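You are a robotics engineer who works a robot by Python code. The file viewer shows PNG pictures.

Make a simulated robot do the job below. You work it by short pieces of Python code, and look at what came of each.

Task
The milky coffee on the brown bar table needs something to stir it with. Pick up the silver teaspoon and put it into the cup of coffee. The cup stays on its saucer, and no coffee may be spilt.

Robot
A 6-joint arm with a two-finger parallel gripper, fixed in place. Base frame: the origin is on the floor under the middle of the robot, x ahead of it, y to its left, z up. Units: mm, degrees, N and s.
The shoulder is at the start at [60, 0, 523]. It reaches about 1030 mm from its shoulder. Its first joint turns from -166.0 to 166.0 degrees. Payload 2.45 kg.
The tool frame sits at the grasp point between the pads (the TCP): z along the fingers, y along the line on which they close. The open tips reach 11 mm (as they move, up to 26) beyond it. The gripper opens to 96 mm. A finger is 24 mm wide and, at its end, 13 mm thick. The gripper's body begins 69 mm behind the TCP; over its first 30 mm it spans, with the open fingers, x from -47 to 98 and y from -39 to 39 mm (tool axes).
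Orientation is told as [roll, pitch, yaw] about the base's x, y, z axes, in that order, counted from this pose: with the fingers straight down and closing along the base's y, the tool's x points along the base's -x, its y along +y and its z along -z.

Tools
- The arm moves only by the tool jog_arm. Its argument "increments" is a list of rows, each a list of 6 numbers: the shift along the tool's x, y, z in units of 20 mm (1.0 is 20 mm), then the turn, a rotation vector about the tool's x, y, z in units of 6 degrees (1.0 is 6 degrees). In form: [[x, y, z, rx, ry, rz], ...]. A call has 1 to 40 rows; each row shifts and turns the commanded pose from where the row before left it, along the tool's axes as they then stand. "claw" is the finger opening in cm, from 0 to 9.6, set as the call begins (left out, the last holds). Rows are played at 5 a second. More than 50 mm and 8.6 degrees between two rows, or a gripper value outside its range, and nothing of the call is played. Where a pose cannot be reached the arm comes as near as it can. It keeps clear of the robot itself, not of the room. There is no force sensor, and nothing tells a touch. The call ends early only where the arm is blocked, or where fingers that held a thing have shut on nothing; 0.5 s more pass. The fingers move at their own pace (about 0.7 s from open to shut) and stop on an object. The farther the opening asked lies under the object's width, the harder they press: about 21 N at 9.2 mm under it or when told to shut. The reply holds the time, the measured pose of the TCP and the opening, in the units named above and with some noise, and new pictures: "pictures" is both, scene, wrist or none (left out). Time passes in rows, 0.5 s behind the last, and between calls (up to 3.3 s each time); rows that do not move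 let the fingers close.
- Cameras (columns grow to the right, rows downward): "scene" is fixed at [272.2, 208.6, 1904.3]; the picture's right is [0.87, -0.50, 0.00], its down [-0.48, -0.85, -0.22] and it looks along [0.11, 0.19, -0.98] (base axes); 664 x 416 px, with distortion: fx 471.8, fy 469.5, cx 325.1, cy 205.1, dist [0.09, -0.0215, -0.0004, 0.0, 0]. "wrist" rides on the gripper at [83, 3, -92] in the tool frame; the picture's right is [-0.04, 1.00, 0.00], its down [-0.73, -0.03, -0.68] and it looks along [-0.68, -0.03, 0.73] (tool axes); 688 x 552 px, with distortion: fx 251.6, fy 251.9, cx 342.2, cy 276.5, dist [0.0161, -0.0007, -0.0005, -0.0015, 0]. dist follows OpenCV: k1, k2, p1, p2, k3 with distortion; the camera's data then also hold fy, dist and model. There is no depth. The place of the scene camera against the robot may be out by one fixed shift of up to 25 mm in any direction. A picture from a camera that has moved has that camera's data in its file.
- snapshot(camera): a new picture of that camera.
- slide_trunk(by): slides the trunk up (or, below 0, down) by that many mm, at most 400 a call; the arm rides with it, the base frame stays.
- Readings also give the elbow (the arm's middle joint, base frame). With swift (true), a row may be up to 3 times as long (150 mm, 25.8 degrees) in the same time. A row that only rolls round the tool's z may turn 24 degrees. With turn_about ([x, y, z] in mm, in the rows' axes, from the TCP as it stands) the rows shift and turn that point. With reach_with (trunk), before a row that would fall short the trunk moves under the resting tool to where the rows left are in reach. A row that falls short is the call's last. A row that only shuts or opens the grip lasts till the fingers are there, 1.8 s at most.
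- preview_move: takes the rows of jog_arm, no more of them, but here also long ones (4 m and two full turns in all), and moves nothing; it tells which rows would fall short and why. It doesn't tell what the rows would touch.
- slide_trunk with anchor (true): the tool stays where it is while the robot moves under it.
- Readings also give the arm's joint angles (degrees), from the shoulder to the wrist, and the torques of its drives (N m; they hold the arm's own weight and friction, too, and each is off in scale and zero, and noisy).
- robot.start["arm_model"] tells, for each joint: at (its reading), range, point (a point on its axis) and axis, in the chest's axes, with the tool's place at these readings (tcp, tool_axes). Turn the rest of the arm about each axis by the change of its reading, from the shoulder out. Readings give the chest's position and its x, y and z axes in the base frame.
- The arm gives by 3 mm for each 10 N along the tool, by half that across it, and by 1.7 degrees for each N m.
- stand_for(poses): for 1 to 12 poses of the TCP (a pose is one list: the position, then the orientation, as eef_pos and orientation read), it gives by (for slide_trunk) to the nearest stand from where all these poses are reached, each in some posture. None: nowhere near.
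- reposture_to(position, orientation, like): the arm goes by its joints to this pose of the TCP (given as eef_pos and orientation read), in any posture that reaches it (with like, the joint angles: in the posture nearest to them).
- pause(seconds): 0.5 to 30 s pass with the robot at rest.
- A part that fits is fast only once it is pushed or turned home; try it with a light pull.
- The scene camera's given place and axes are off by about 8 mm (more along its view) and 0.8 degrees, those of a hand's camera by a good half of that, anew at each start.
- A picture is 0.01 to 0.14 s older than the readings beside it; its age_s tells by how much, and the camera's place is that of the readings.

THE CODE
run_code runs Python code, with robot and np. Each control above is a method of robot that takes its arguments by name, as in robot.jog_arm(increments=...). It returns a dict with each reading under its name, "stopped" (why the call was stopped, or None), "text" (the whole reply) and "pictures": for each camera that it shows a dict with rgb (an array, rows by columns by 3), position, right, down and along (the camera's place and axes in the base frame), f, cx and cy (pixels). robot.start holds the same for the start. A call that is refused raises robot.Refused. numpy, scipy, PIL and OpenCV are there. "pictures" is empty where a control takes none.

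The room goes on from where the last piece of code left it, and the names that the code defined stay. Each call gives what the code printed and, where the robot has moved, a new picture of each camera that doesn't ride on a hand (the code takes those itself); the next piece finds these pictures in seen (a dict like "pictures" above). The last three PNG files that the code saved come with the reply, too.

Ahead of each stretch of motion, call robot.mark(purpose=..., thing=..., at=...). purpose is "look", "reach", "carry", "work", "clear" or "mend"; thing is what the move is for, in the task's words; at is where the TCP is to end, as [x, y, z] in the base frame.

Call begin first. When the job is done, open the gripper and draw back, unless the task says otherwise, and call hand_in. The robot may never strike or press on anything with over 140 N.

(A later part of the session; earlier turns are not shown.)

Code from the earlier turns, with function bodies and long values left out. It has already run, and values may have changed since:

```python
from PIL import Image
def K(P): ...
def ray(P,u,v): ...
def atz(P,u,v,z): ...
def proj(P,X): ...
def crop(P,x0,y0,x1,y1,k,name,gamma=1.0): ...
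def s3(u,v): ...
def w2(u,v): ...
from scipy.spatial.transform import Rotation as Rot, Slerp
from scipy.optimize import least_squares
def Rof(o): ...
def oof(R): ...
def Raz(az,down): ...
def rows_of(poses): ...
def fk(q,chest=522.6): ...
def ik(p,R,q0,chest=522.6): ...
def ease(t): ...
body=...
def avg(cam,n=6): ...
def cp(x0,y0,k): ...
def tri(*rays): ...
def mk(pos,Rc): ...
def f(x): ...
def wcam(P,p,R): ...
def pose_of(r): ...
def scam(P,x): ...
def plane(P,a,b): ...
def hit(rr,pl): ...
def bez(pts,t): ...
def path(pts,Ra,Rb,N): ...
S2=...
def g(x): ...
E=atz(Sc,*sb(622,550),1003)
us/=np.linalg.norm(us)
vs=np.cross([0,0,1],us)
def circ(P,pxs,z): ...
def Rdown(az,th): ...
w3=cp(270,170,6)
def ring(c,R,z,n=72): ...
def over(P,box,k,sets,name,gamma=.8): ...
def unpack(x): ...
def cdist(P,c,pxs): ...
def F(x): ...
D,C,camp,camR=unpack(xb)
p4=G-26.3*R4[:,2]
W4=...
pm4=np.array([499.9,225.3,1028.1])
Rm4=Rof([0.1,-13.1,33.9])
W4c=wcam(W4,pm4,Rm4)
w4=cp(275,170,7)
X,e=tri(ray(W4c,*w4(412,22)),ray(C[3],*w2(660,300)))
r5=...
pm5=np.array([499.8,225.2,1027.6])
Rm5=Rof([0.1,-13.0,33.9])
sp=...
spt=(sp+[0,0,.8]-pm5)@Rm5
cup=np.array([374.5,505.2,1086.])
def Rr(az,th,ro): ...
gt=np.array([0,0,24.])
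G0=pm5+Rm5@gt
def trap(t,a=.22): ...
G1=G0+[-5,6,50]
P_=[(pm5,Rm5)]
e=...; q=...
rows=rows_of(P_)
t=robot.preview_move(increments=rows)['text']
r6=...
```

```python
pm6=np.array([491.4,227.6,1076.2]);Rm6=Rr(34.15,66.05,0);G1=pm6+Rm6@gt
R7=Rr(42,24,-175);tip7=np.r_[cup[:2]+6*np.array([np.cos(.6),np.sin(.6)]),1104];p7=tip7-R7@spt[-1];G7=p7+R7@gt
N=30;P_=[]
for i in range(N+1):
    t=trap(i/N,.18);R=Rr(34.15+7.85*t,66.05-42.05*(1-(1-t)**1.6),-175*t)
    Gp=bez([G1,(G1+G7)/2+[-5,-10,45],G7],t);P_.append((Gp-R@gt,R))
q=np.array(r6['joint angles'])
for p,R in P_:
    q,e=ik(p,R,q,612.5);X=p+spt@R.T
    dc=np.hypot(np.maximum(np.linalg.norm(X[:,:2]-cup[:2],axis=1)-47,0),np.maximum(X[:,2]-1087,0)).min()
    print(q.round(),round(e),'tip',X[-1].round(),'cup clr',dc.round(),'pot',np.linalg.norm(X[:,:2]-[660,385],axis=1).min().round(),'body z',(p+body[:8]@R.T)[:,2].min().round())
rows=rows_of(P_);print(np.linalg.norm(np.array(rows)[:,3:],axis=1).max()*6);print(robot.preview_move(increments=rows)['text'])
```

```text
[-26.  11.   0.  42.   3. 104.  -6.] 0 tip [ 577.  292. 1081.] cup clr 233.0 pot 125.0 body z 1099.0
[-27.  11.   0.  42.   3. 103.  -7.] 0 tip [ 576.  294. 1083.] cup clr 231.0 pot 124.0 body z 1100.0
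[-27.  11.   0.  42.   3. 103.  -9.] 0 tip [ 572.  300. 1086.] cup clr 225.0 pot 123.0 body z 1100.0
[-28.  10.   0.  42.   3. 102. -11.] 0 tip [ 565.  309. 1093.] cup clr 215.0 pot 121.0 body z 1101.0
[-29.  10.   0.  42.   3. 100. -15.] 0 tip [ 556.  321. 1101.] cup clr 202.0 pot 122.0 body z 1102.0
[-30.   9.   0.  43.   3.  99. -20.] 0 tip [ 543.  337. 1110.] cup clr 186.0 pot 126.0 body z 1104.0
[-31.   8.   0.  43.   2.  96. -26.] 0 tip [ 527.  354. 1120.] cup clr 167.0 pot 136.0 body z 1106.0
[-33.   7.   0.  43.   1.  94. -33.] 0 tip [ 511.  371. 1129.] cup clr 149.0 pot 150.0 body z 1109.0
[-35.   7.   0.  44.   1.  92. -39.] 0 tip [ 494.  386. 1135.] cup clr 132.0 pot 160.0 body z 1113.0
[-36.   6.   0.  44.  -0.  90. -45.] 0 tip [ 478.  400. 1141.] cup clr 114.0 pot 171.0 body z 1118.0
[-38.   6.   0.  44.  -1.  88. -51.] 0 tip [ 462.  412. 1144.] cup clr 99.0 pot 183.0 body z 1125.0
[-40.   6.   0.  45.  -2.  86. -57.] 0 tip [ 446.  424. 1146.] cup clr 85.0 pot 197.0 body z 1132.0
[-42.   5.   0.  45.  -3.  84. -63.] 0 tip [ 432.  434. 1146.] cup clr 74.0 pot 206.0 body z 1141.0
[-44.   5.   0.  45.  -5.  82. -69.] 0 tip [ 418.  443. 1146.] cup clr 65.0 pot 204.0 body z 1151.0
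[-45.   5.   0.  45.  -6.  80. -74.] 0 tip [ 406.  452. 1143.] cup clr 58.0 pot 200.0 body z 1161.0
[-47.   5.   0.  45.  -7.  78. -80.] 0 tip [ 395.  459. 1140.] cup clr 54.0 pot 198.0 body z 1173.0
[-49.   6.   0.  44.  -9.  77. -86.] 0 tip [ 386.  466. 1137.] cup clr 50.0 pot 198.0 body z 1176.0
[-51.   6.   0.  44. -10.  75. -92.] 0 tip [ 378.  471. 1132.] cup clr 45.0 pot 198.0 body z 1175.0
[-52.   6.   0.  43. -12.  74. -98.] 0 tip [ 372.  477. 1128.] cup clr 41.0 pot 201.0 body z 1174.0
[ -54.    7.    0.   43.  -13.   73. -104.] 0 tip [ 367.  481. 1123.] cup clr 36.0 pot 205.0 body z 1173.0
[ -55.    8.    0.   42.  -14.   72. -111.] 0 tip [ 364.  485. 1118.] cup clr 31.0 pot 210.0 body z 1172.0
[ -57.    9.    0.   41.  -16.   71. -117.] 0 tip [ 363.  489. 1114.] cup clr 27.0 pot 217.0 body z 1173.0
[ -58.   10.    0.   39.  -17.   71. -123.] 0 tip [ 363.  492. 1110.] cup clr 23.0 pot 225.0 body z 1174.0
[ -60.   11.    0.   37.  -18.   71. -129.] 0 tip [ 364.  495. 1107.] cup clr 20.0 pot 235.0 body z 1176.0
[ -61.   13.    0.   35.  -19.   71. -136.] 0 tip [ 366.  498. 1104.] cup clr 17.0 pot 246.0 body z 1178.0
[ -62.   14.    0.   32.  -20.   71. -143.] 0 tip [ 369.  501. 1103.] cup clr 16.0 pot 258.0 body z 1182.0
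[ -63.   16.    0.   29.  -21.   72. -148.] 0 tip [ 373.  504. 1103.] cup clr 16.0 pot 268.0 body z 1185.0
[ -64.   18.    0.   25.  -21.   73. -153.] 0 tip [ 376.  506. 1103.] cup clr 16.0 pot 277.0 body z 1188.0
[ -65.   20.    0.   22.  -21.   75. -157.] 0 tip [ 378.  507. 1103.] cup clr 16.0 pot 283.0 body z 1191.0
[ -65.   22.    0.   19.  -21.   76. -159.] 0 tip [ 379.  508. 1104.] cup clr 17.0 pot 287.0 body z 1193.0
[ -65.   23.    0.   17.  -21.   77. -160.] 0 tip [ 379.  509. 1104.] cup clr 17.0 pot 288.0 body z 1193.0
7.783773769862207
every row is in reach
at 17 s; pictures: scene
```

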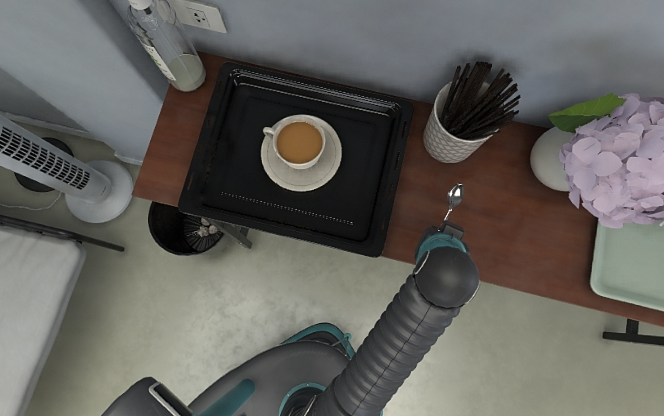

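```python
R7=Rr(42,21,-175);tip7=np.r_[cup[:2]+3*np.array([np.cos(.6),np.sin(.6)]),1102];p7=tip7-R7@spt[-1];G7=p7+R7@gt
P_=[]
for i in range(N+1):
    t=trap(i/N,.18);R=Rr(34.15+7.85*t,66.05-45.05*(1-(1-t)**1.5),-175*t)
    Gp=bez([G1,(G1+G7)/2+[-5,-10,42],G7],t);P_.append((Gp-R@gt,R))
print(ik(p7,R7,q,612.5))
rows=rows_of(P_);t=robot.preview_move(increments=rows)['text'];print(t)
if t.startswith('every'):
    robot.mark(purpose='carry',thing='silver teaspoon',at=[float(v) for v in p7])
    r7=robot.jog_arm(increments=rows);print(r7['text'],p7,oof(R7),fk(r7['joint angles'],r7['chest position'][2])[0])
    W7,_=avg('wrist',4);S7,_=avg('scene',4)
    pm7=np.array(r7['eef_pos']);Rm7=Rof(r7['orientation']);W7c=wcam(W7,pm7,Rm7);S7c=scam(S7,D['s'])
    sets=[(ring(cup,47.4,1086.7),(0,255,0)),(ring(cup,79.2,1021),(255,0,0)),(pm7+spt@Rm7.T,(0,128,255))]
    over(W7c,(230,160,460,380),5,sets,'a.png');over(S7c,(230,80,370,260),6,sets,'b.png');Image.fromarray(W7['rgb']).save('w.png')
```

```text
(array([ -65.69,   13.6 ,    0.  ,   35.65,  -24.33,   65.57, -155.47]), np.float64(2.019038233242773e-11))
every row is in reach
time: 23.1
eef_pos: [378.5, 504.9, 1209.6]
orientation: [-12.7, 68.6, -151.7]
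gripper_width: 8.3
joint angles: [-65.8, 13.4, 0.0, 36.1, -24.6, 65.3, -155.3]
joint torques: [-0.36, -15.42, 0.23, -7.4, -0.43, -1.42, -0.13]
elbow: [119.7, 124.5, 1008.2]
joints allow a turn about the tool's z of: [320.0, -10.0]
trunk travel left (down, up): [-148.0, 2.0]
chest position: [-0.5, 0.1, 612.5]
chest axes: [[1.0, 0.0, 0.0], [0.0, 1.0, -0.0002], [0.0, 0.0002, 1.0]] [ 378.94  504.13 1209.09] [ -12.79   68.44 -151.72] [ 378.47  504.22 1208.81]
at 23 s; pictures: scene, a.png, b.png, w.png
```

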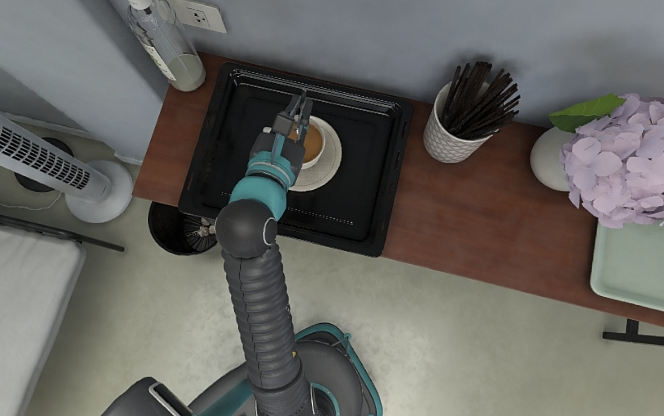

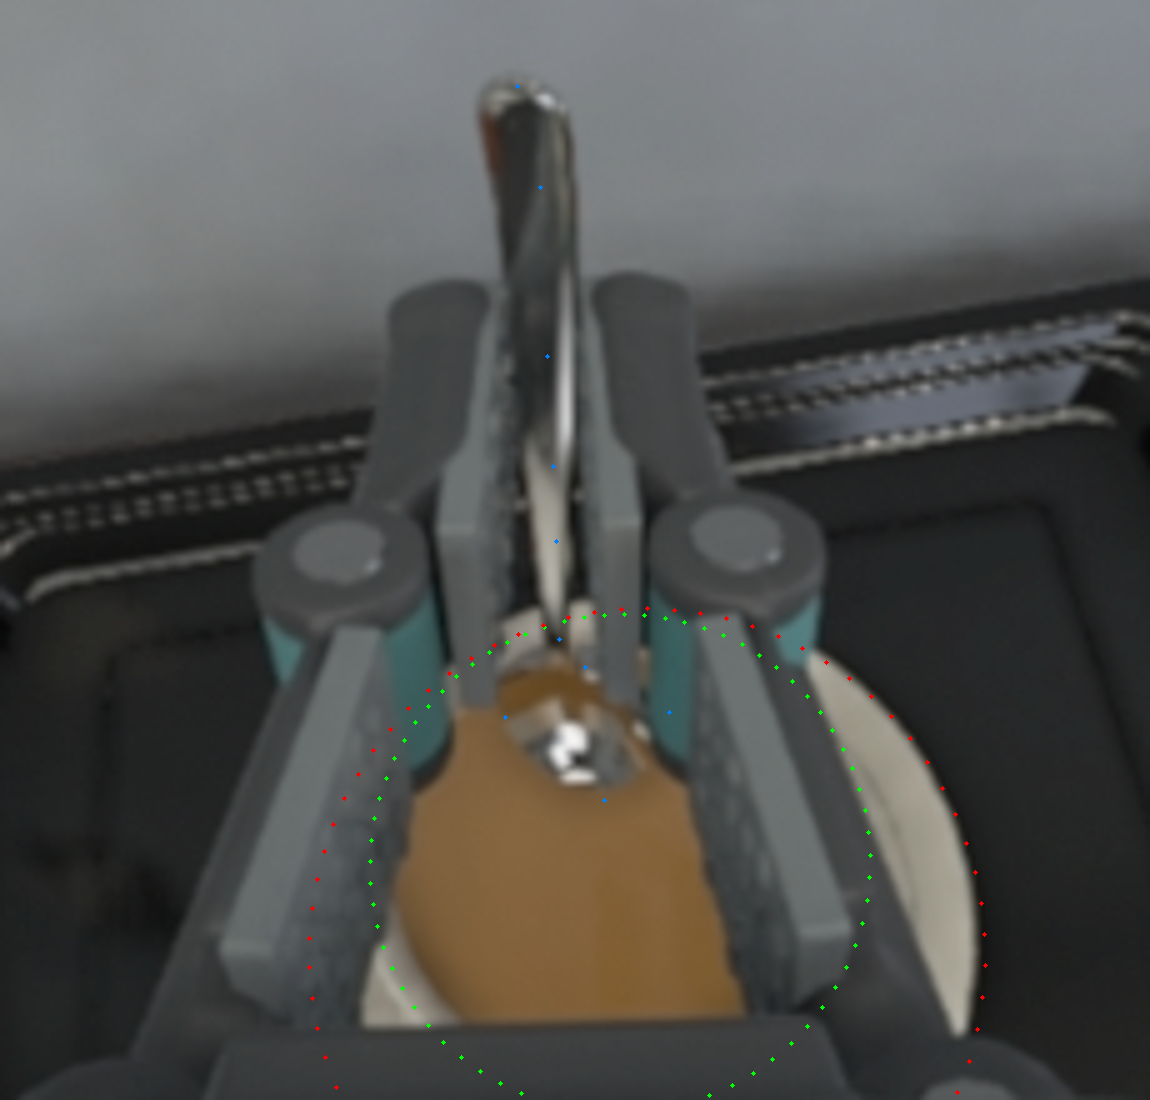

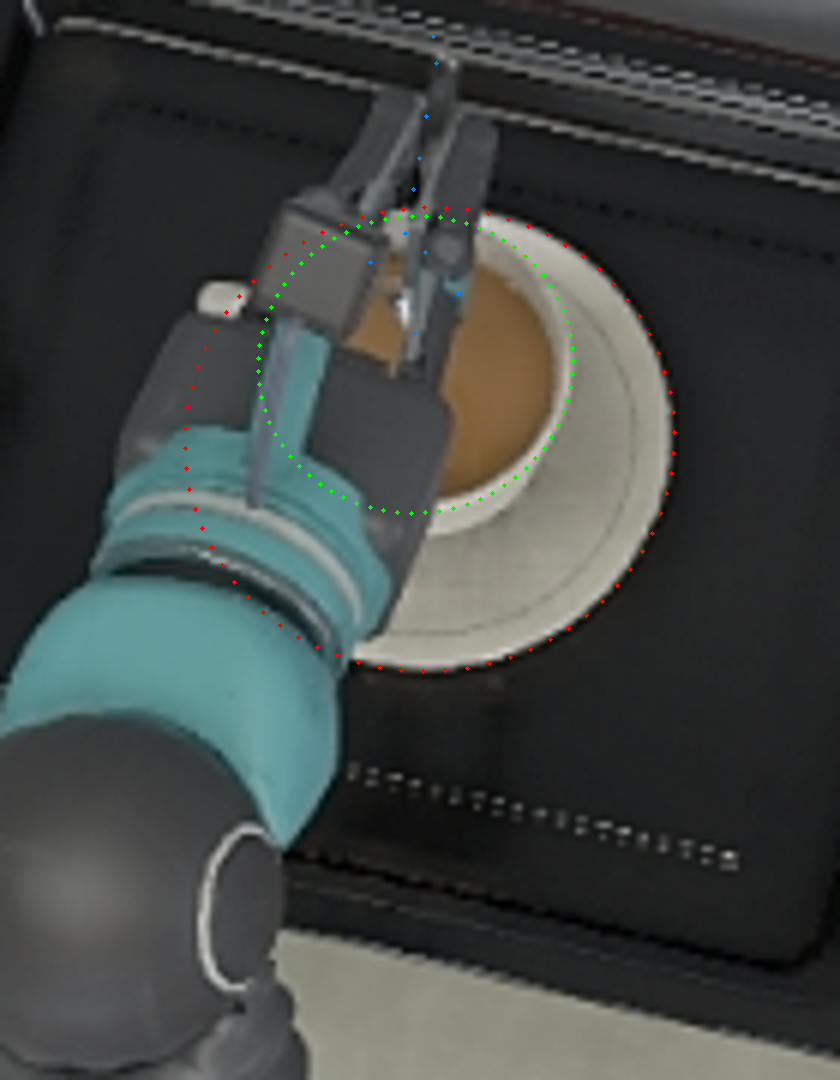

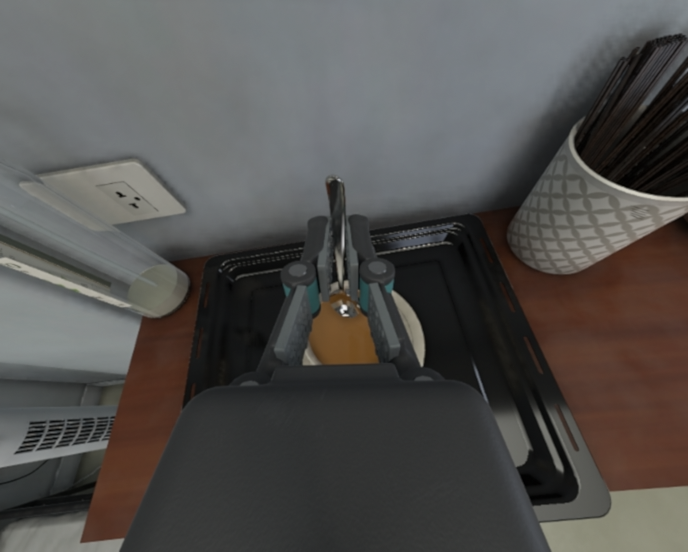

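```python
o7=cp(230,160,5);pm7=np.array([378.6,504.5,1209.2]);W7c=wcam(W7,pm7,Rm7)
o_,d=ray(mk(camp,camR),*o7(588,788));piv=np.array([8,0,22.]);Ls=np.linalg.norm(spt[-1]-piv)
ts=np.linspace(180,280,1001);tipn=o_+d*ts[np.argmin(np.abs(np.linalg.norm(o_+ts[:,None]*d-piv,axis=1)-Ls))];print(tipn)
dR=Rot.align_vectors([tipn-piv],[spt[-1]-piv])[0];sp2=dR.apply(spt-piv)+piv
ob_r=[o7(378,950),o7(420,1020)];ob_s=[o7(815,655),o7(905,742),o7(975,900),o7(968,1020),o7(585,600),o7(510,620)]
dc=least_squares(lambda c:np.r_[cdist(W7c,np.r_[cup[:2]+c,1086.7,47.4],ob_r),cdist(W7c,np.r_[cup[:2]+c,1021,79.2],ob_s)],[0.,0.]).x;print(dc)
cup2=cup+np.r_[dc*.7,0]
R8=Rr(42,37.5,-175);d=R8@(sp2[-1]-sp2[3]);h=-d*[1,1,0];h/=np.linalg.norm(h)
tip8=cup2+6*h;tip8[2]=1016.5;p8=tip8-R8@sp2[-1]
X=p8+sp2@R8.T;print(np.c_[np.linalg.norm(X[:,:2]-cup2[:2],axis=1),X[:,2]])
X=p8+np.array([[-12,y,26] for y in(-24,24)])@R8.T;print('fingers',np.c_[np.linalg.norm(X[:,:2]-cup2[:2],axis=1),X[:,2]])
tipa=pm7+Rm7@sp2[-1];sl=Slerp([0,1],Rot.from_matrix([Rm7,R8]));P_=[];q=np.array(r7['joint angles'])
for i in range(16):
    t=ease(i/15);R=sl(t).as_matrix();P_.append((tipa+(tip8-tipa)*t-R@sp2[-1],R));q,e=ik(*P_[-1],q,612.5)
print(q,e)
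rows=rows_of(P_);t=robot.preview_move(increments=rows)['text'];print(t)
if t.startswith('every') and np.linalg.norm(dc)<5 and np.linalg.norm(tipn-spt[-1])<8:
    robot.mark(purpose='carry',thing='silver teaspoon',at=[float(v) for v in p8])
    r8=robot.jog_arm(increments=rows);print(r8['text'],p8)
    W8,_=avg('wrist',4);S8,_=avg('scene',4)
    pm8=np.array(r8['eef_pos']);Rm8=Rof(r8['orientation']);W8c=wcam(W8,pm8,Rm8);S8c=scam(S8,D['s'])
    sets=[(ring(cup,47.4,1086.7),(0,255,0)),(ring(cup,79.2,1021),(255,0,0)),(pm8+sp2@Rm8.T,(0,128,255))]
    over(W8c,(230,160,460,380),5,sets,'a.png');over(S8c,(240,80,360,210),8,sets[:2],'b.png')
```

```text
[-99.44   2.51  41.33]
[0.53 2.86]
[[  69.99 1139.18]
 [  65.7  1127.97]
 [  54.49 1109.93]
 [  45.33 1096.47]
 [  38.29 1085.36]
 [  28.18 1065.83]
 [  27.65 1036.62]
 [  23.71 1040.6 ]
 [  23.53 1039.72]
 [   6.   1016.5 ]]
fingers [[  51.49 1096.75]
 [  54.52 1093.44]]
[ -62.28   19.91    0.     32.66  -16.38   77.25 -158.61] 2.9510126317122273e-13
every row is in reach
time: 24.2
eef_pos: [381.7, 507.5, 1196.2]
orientation: [-11.3, 66.2, -150.2]
gripper_width: 0.0
joint angles: [-65.2, 14.3, 0.0, 35.4, -23.1, 67.2, -156.0]
joint torques: [-0.54, -15.64, 0.22, -7.5, -0.45, -1.4, -0.05]
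elbow: [118.2, 129.8, 1005.1]
joints allow a turn about the tool's z of: [320.0, -10.0]
trunk travel left (down, up): [-147.0, 3.0]
chest position: [-0.5, -0.0, 612.5]
chest axes: [[1.0, 0.0, 0.0], [0.0, 1.0, -0.0002], [0.0, 0.0002, 1.0]]
stopped in row 4: the held thing left the tool; the commanded pose is now the measured one [ 404.45  524.55 1120.41]
at 24 s; pictures: scene, a.png, b.png
```

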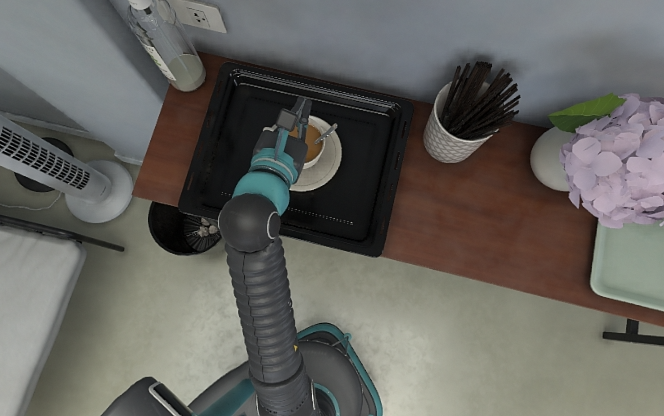

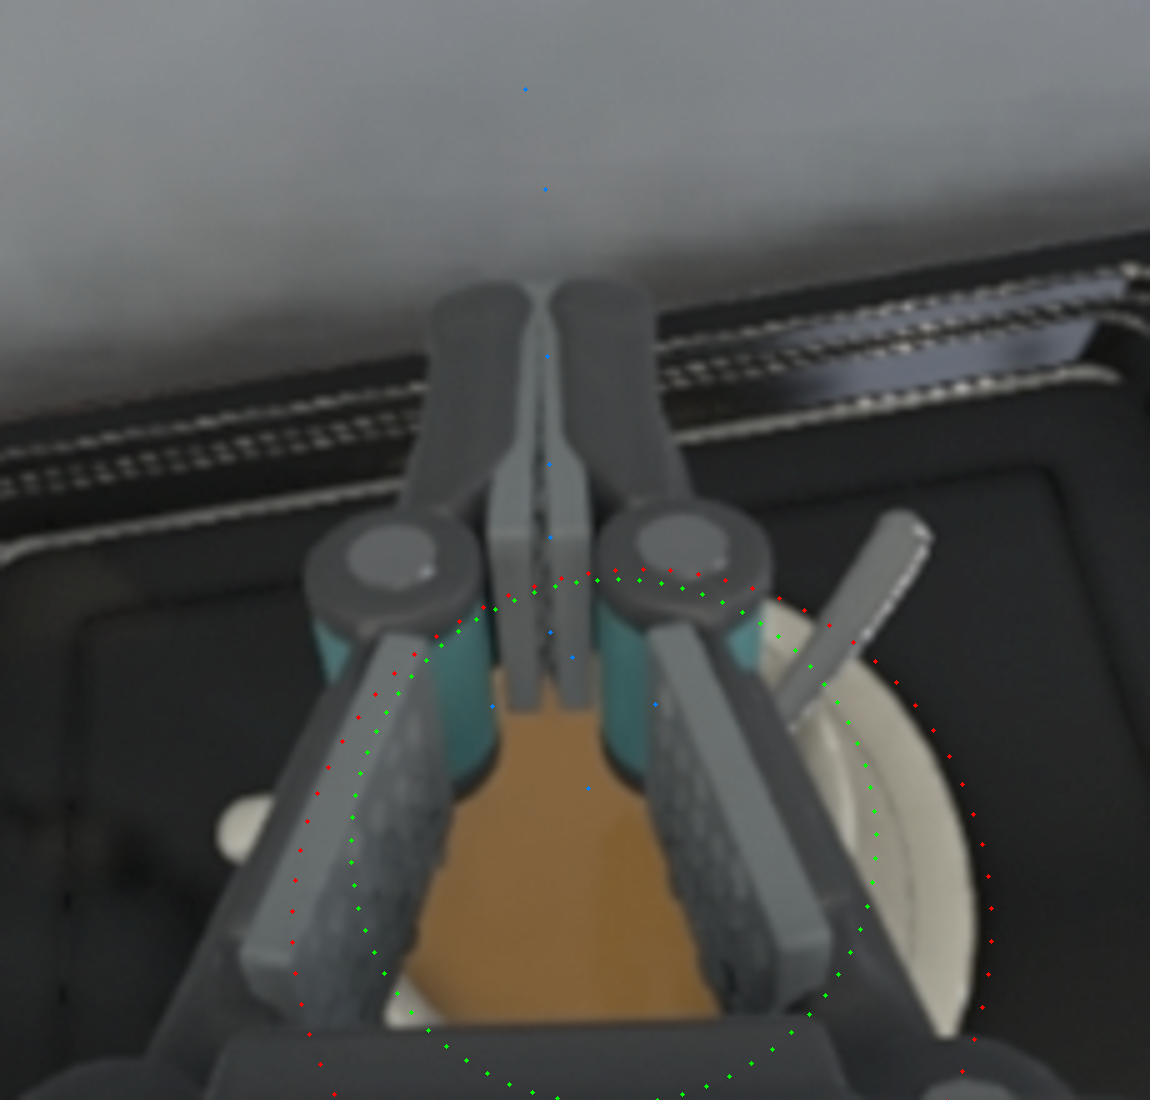

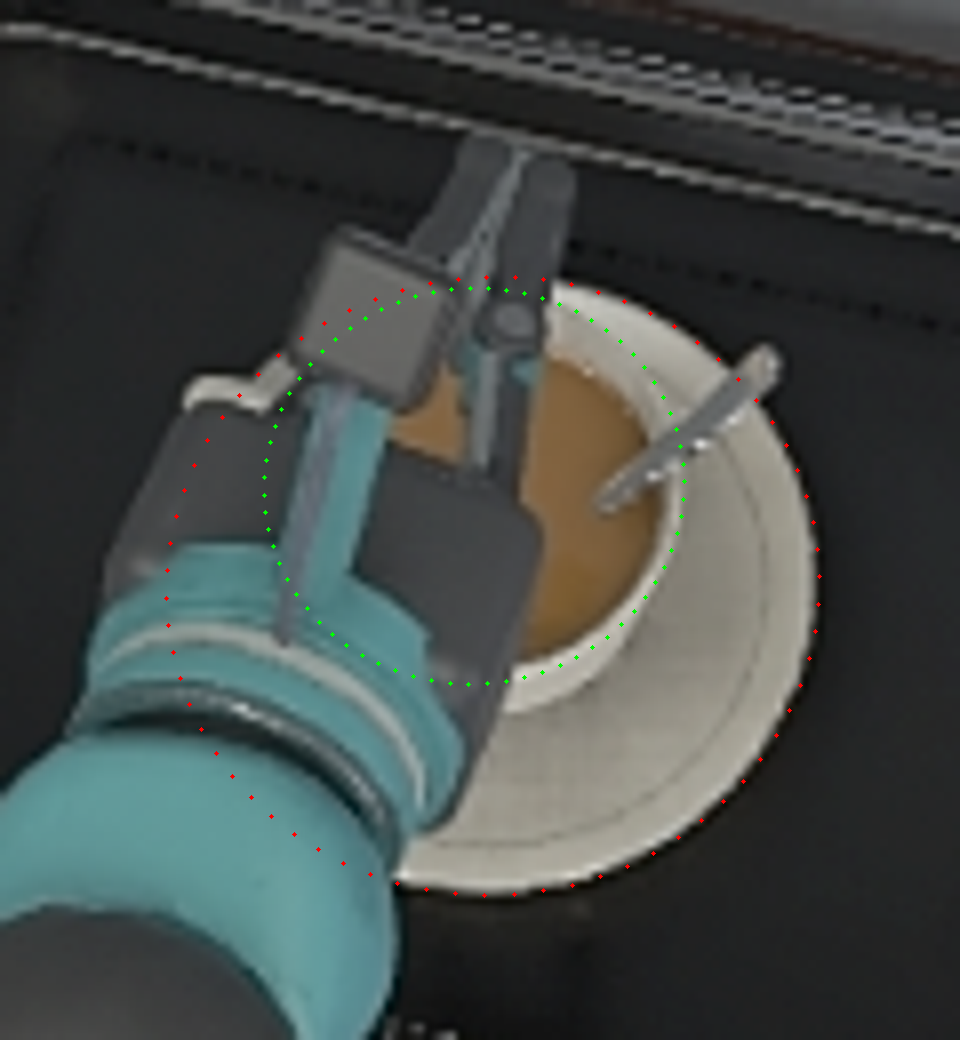

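```python
p9=pm8-175*np.array([np.cos(np.radians(45)),np.sin(np.radians(45)),0])+[0,0,12]
print(ik(p9,Rm8,np.array(r8['joint angles']),612.5))
rows=rows_of(path([pm8,p9],Rm8,Rm8,10));t=robot.preview_move(increments=rows)['text'];print(t)
if t.startswith('every'):
    robot.mark(purpose='clear',thing='silver teaspoon',at=[float(v) for v in p9])
    r9=robot.jog_arm(increments=rows,claw=9.6);print(r9['text'])
    W9,_=avg('wrist',4);S9,_=avg('scene',4)
    a=np.hstack([P['rgb'][80:225,235:365] for P in(S2,S9)]);a=(255*(a/255.)**.7).astype(np.uint8)
    Image.fromarray(a).resize((a.shape[1]*6,a.shape[0]*6),Image.BICUBIC).save('a.png');crop(W9,230,130,460,330,5,'b.png',.75)
```

```text
(array([ -79.23,   -9.29,    0.  ,   61.63,  -36.07,   70.26, -144.57]), np.float64(1.0101576106495809e-09))
would fall short: row 6, 7, 8, 9, 10 (row 6: the arm would meet the robot's body; short by 15.0 mm and 0.0 degrees; no clear posture reaches the last pose from here; it does with the tool turned by [5.0, 3.0, 14.0] degrees about the base axes; with reach_with the robot looks for a place from which the rows are in reach)
at 24 s; pictures: scene
```

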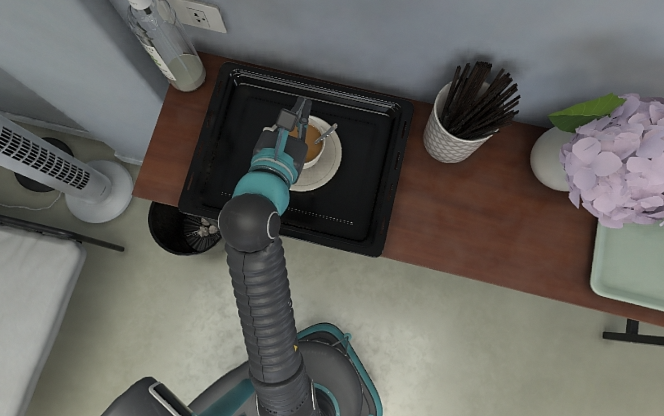

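```python
p9=pm8-170*np.array([np.cos(np.radians(72)),np.sin(np.radians(72)),0])+[0,0,12]
print(ik(p9,Rm8,np.array(r8['joint angles']),612.5))
rows=rows_of(path([pm8,p9],Rm8,Rm8,10));t=robot.preview_move(increments=rows)['text'];print(t)
if t.startswith('every'):
    robot.mark(purpose='clear',thing='silver teaspoon',at=[float(v) for v in p9])
    r9=robot.jog_arm(increments=rows,claw=9.6);print(r9['text'])
    W9,_=avg('wrist',4);S9,_=avg('scene',4)
    a=np.hstack([P['rgb'][80:225,235:365] for P in(S2,S9)]);a=(255*(a/255.)**.7).astype(np.uint8)
    Image.fromarray(a).resize((a.shape[1]*6,a.shape[0]*6),Image.BICUBIC).save('a.png');crop(W9,190,130,460,330,5,'b.png',.75)
```

```text
(array([ -60.55,  -10.73,    0.  ,   62.9 ,  -18.92,   63.56, -158.87]), np.float64(8.609315237132522e-10))
every row is in reach
time: 26.5
eef_pos: [330.0, 345.5, 1207.9]
orientation: [-11.2, 66.4, -150.1]
gripper_width: 95.9
joint angles: [-60.6, -10.8, 0.0, 63.1, -19.2, 63.2, -158.7]
joint torques: [-0.13, -4.73, 0.37, -7.85, -0.22, -1.21, -0.1]
elbow: [42.3, -35.0, 1030.8]
joints allow a turn about the tool's z of: [330.0, -10.0]
trunk travel left (down, up): [-147.0, 3.0]
chest position: [-0.5, -0.0, 612.5]
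chest axes: [[1.0, 0.0, 0.0], [0.0, 1.0, -0.0001], [0.0, 0.0001, 1.0]]
at 26 s; pictures: scene, a.png, b.png
```

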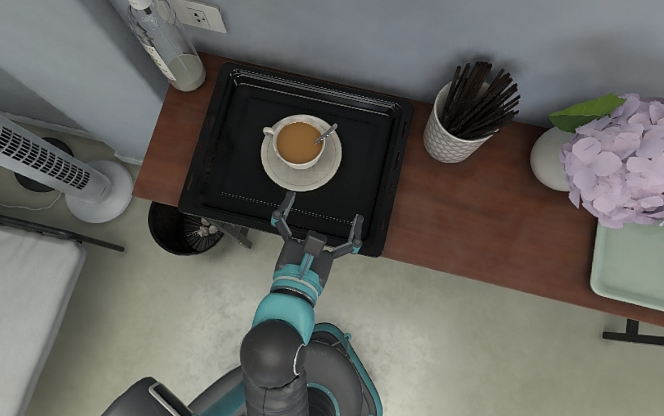

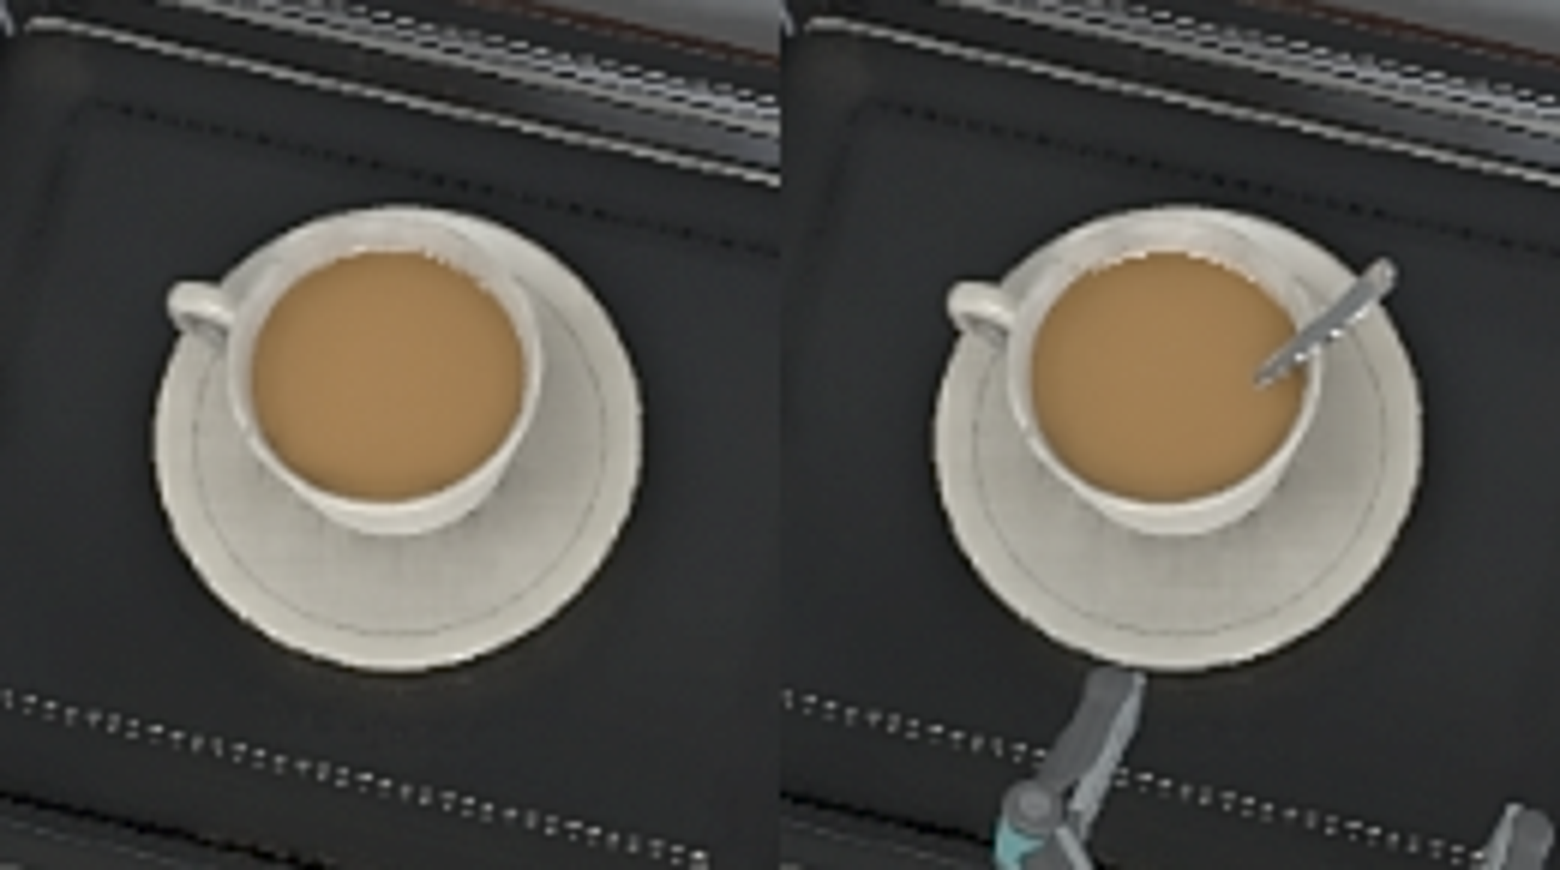

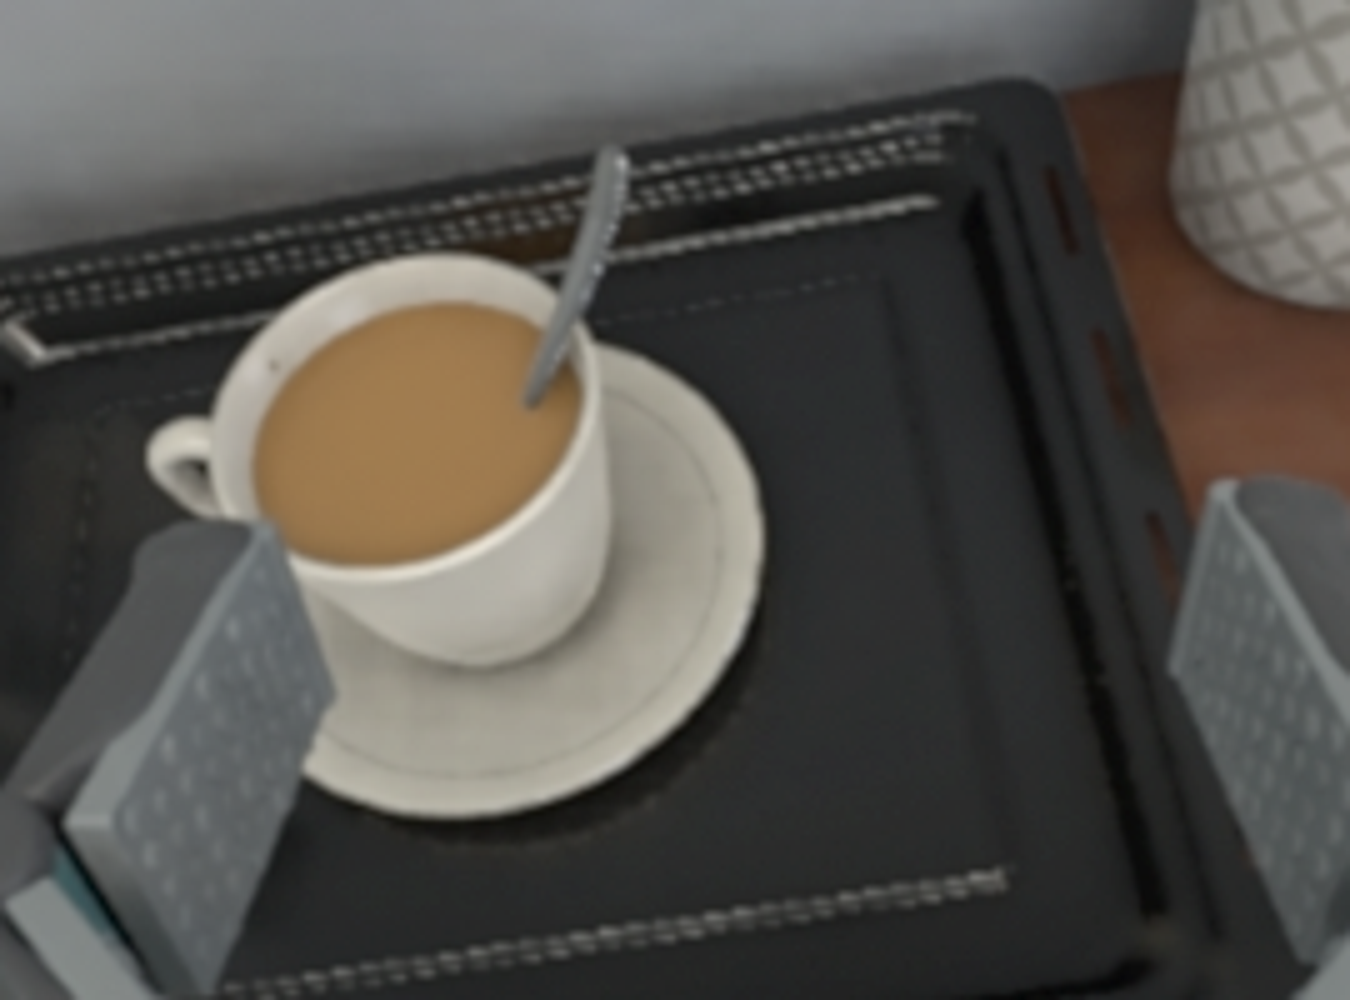

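Request:
hand_in()

```text
Handed in.
```

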